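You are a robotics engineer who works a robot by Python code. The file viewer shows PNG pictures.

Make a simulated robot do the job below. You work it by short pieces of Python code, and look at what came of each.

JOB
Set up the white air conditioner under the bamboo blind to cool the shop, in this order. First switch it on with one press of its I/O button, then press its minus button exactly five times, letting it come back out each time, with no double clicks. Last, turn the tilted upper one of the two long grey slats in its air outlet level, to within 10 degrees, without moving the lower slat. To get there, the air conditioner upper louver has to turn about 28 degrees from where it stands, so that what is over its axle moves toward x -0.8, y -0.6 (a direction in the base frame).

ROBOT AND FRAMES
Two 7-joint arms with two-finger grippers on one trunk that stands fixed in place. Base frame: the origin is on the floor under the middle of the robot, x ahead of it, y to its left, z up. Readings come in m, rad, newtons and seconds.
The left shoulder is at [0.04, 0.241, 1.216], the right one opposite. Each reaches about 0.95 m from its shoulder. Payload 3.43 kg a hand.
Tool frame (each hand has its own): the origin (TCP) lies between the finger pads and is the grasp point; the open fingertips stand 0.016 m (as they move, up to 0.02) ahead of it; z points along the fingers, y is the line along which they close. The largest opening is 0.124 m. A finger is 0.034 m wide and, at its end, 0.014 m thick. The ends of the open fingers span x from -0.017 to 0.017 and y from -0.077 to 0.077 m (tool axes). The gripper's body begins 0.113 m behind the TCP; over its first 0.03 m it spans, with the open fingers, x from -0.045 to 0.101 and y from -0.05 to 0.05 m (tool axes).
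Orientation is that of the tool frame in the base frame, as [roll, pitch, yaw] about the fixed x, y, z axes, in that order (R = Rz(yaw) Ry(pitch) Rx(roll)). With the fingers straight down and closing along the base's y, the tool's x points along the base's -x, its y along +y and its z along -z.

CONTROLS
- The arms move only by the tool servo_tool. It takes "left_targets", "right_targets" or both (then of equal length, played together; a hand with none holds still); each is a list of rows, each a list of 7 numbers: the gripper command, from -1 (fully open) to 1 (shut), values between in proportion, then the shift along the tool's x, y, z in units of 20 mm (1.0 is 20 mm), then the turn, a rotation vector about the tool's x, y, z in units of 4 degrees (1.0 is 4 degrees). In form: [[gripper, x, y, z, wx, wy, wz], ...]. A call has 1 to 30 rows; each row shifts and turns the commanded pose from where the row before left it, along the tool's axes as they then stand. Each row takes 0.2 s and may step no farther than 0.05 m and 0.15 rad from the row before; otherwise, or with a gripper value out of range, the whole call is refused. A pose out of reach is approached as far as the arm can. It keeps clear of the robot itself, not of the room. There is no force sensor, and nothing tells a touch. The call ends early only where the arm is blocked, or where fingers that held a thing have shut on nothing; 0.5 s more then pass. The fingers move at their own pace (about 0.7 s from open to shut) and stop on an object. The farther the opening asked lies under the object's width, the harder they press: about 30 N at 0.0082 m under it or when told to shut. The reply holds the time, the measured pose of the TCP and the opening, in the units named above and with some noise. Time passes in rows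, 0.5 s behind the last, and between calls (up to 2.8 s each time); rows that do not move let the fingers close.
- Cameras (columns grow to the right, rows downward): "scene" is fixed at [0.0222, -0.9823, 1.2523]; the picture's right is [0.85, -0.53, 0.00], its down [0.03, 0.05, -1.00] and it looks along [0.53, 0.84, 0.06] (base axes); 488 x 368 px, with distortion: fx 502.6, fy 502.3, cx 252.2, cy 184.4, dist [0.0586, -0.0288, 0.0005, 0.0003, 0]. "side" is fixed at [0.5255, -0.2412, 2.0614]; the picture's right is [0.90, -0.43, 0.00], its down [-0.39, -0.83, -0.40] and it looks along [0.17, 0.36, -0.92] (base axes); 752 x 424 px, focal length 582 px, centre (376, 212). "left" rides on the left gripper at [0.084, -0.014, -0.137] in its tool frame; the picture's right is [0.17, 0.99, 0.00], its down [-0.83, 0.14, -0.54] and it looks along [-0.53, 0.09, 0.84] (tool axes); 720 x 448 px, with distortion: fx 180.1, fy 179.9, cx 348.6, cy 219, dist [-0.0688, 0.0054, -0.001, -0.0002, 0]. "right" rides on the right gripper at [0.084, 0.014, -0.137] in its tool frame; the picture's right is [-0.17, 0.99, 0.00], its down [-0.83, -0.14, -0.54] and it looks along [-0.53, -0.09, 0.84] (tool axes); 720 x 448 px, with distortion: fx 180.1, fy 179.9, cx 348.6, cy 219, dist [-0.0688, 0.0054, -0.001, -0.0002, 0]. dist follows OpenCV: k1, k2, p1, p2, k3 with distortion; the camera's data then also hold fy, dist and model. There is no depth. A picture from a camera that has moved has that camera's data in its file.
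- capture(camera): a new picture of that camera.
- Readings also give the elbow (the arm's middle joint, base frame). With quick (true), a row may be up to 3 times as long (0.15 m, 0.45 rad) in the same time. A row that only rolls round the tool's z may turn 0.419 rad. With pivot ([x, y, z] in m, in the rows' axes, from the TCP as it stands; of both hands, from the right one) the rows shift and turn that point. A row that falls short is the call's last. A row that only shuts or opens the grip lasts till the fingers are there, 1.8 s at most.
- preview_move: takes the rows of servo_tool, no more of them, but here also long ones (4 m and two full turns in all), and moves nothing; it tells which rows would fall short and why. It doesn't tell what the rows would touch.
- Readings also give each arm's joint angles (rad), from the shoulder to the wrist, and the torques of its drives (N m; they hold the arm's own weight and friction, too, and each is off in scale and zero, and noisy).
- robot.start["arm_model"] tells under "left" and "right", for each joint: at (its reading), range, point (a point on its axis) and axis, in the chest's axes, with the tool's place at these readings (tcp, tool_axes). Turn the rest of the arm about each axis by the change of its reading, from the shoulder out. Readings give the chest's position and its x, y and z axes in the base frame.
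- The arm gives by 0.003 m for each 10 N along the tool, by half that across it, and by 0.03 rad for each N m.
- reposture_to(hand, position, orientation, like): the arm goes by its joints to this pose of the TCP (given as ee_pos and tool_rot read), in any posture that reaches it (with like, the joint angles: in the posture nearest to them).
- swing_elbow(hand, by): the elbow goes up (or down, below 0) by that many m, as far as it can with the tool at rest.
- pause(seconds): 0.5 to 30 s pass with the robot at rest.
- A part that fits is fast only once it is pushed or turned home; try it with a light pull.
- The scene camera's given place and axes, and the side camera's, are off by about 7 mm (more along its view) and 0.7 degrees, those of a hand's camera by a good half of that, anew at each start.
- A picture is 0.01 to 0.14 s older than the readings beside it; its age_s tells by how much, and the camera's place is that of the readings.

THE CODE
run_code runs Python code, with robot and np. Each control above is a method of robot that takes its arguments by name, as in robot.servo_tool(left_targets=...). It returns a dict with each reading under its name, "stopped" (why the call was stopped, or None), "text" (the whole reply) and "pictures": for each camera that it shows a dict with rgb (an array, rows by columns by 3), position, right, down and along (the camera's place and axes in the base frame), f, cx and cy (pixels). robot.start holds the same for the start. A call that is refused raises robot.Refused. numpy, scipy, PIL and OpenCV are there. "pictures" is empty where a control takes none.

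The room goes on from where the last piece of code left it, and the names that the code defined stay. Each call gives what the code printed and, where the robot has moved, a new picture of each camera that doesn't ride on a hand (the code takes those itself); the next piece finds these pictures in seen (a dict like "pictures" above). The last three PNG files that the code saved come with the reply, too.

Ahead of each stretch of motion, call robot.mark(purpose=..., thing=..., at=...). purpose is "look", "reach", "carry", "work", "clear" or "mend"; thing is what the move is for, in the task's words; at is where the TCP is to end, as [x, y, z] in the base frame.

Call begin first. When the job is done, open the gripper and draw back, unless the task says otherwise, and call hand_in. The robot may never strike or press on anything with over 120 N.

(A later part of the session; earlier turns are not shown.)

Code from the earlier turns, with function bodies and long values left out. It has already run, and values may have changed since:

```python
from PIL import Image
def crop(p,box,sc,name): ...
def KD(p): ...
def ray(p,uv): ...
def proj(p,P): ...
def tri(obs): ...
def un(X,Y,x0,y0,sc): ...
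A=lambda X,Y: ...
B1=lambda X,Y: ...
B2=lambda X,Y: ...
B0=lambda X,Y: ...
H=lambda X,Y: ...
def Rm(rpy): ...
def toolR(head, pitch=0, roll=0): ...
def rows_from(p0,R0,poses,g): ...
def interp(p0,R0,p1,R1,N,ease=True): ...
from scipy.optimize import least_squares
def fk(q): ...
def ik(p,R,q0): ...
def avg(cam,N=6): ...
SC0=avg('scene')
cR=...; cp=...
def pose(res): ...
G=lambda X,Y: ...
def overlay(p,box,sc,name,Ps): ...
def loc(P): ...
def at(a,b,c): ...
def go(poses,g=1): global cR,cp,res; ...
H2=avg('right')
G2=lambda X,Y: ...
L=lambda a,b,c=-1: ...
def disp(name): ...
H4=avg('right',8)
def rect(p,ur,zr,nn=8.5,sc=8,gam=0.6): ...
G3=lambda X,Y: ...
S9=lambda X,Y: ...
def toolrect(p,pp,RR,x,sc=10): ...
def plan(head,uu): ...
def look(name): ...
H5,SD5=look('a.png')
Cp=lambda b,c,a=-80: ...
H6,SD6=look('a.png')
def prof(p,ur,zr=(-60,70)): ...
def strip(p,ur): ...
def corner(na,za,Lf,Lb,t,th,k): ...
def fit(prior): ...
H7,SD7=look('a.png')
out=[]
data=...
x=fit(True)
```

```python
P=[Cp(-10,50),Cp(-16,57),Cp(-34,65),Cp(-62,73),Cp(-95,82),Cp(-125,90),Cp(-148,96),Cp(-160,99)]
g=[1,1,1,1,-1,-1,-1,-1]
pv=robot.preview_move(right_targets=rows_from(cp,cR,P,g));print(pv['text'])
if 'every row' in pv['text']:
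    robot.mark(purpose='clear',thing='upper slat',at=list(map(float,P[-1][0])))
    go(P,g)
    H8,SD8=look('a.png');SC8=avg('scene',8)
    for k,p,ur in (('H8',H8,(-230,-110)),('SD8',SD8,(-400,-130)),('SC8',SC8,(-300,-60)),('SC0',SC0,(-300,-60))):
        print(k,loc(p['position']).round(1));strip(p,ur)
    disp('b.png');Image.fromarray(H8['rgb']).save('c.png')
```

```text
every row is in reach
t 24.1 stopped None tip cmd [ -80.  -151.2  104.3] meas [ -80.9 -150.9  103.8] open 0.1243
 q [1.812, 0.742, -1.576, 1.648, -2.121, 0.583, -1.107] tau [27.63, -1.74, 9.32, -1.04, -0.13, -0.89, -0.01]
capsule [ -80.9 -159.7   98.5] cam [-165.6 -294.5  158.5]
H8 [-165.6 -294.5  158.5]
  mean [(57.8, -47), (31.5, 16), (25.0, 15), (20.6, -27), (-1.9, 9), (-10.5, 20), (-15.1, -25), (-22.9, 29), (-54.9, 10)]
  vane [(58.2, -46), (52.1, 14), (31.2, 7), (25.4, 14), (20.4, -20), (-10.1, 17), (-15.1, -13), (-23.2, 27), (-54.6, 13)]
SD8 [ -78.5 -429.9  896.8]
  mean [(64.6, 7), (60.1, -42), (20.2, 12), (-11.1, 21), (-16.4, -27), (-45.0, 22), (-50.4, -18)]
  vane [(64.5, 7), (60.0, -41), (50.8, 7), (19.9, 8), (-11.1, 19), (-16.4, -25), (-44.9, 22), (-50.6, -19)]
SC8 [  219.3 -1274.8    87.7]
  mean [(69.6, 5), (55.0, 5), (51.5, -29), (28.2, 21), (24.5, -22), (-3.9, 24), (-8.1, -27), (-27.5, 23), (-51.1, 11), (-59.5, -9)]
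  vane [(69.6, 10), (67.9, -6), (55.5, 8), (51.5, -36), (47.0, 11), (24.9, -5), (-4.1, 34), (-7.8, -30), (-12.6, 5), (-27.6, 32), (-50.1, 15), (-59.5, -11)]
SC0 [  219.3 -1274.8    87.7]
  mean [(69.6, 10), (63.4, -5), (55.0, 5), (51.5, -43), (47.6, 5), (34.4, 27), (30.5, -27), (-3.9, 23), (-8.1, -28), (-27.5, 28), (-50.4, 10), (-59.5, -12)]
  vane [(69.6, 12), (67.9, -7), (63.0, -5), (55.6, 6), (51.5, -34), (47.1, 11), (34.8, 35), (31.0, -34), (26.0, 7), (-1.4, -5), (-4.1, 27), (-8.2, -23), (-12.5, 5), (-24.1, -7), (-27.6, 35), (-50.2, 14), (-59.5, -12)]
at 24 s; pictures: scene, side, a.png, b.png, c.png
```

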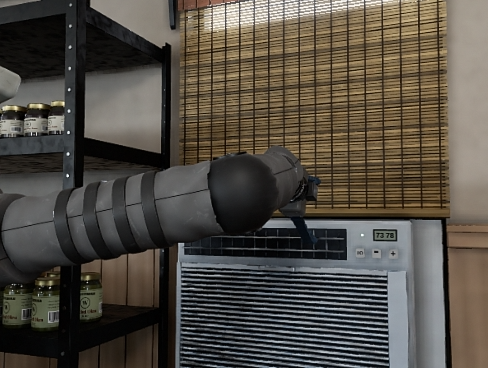

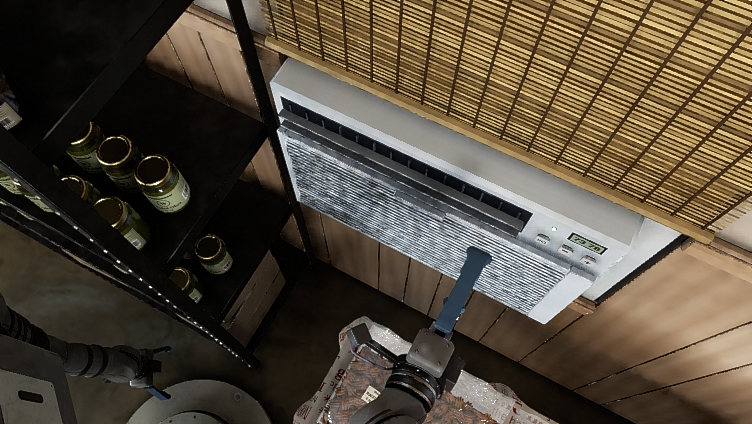

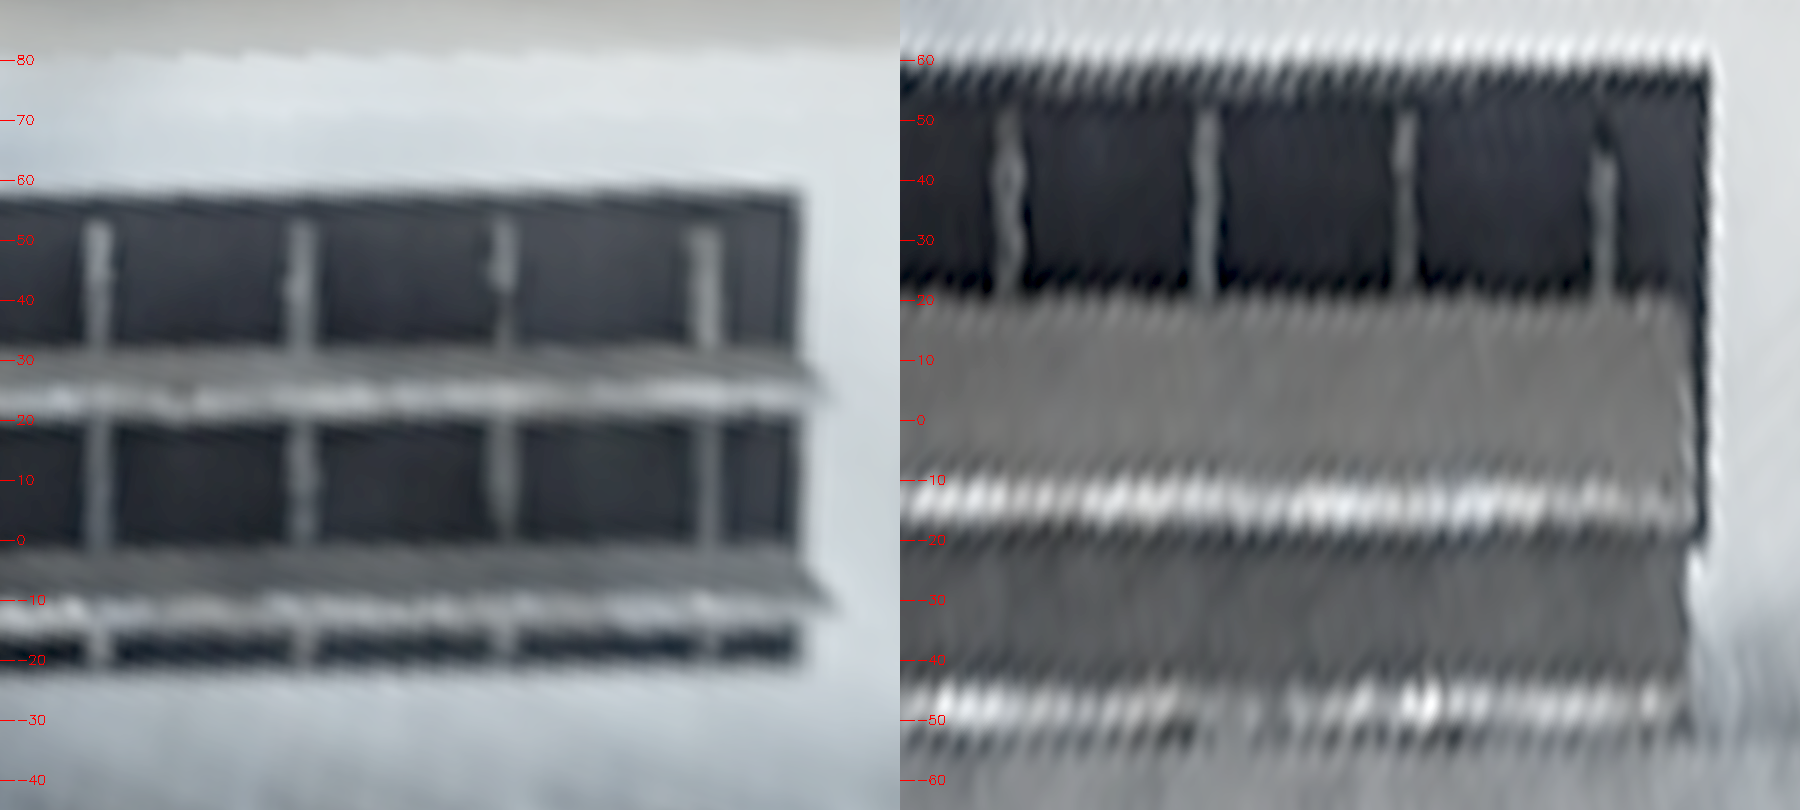

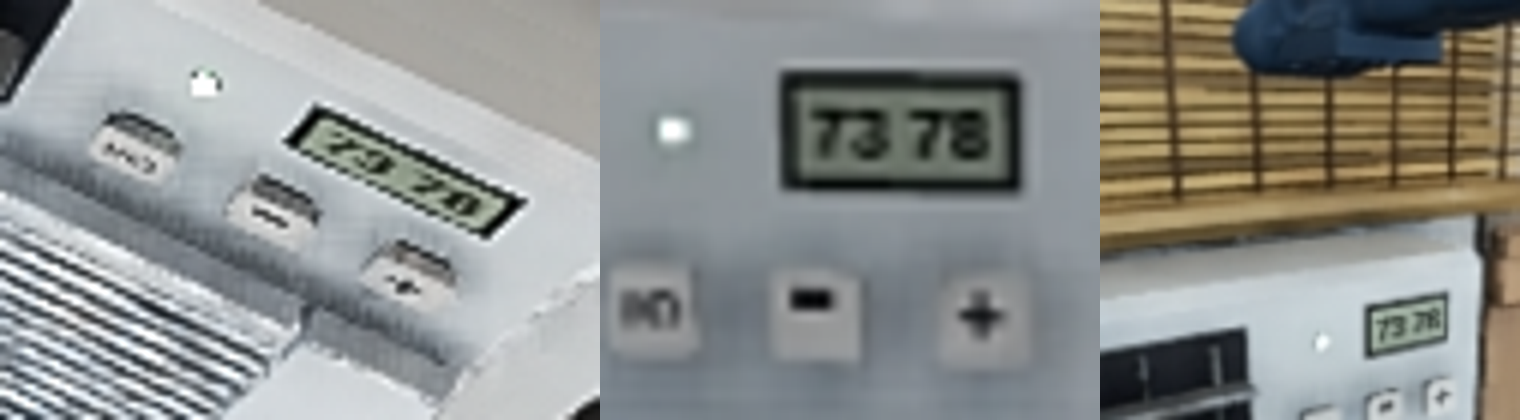

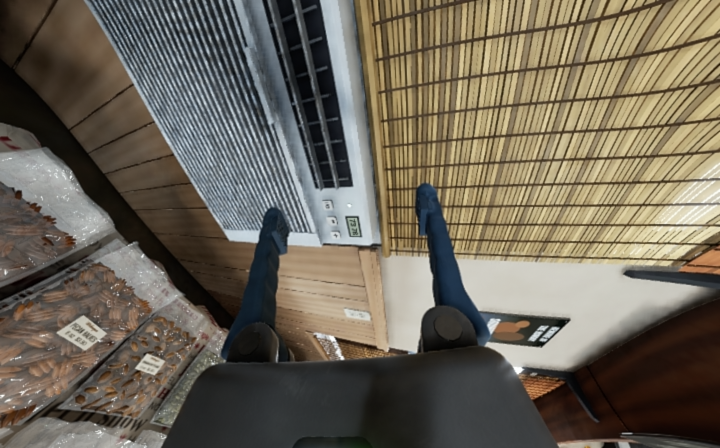

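Request:
hand_in()

```text
Handed in.
```

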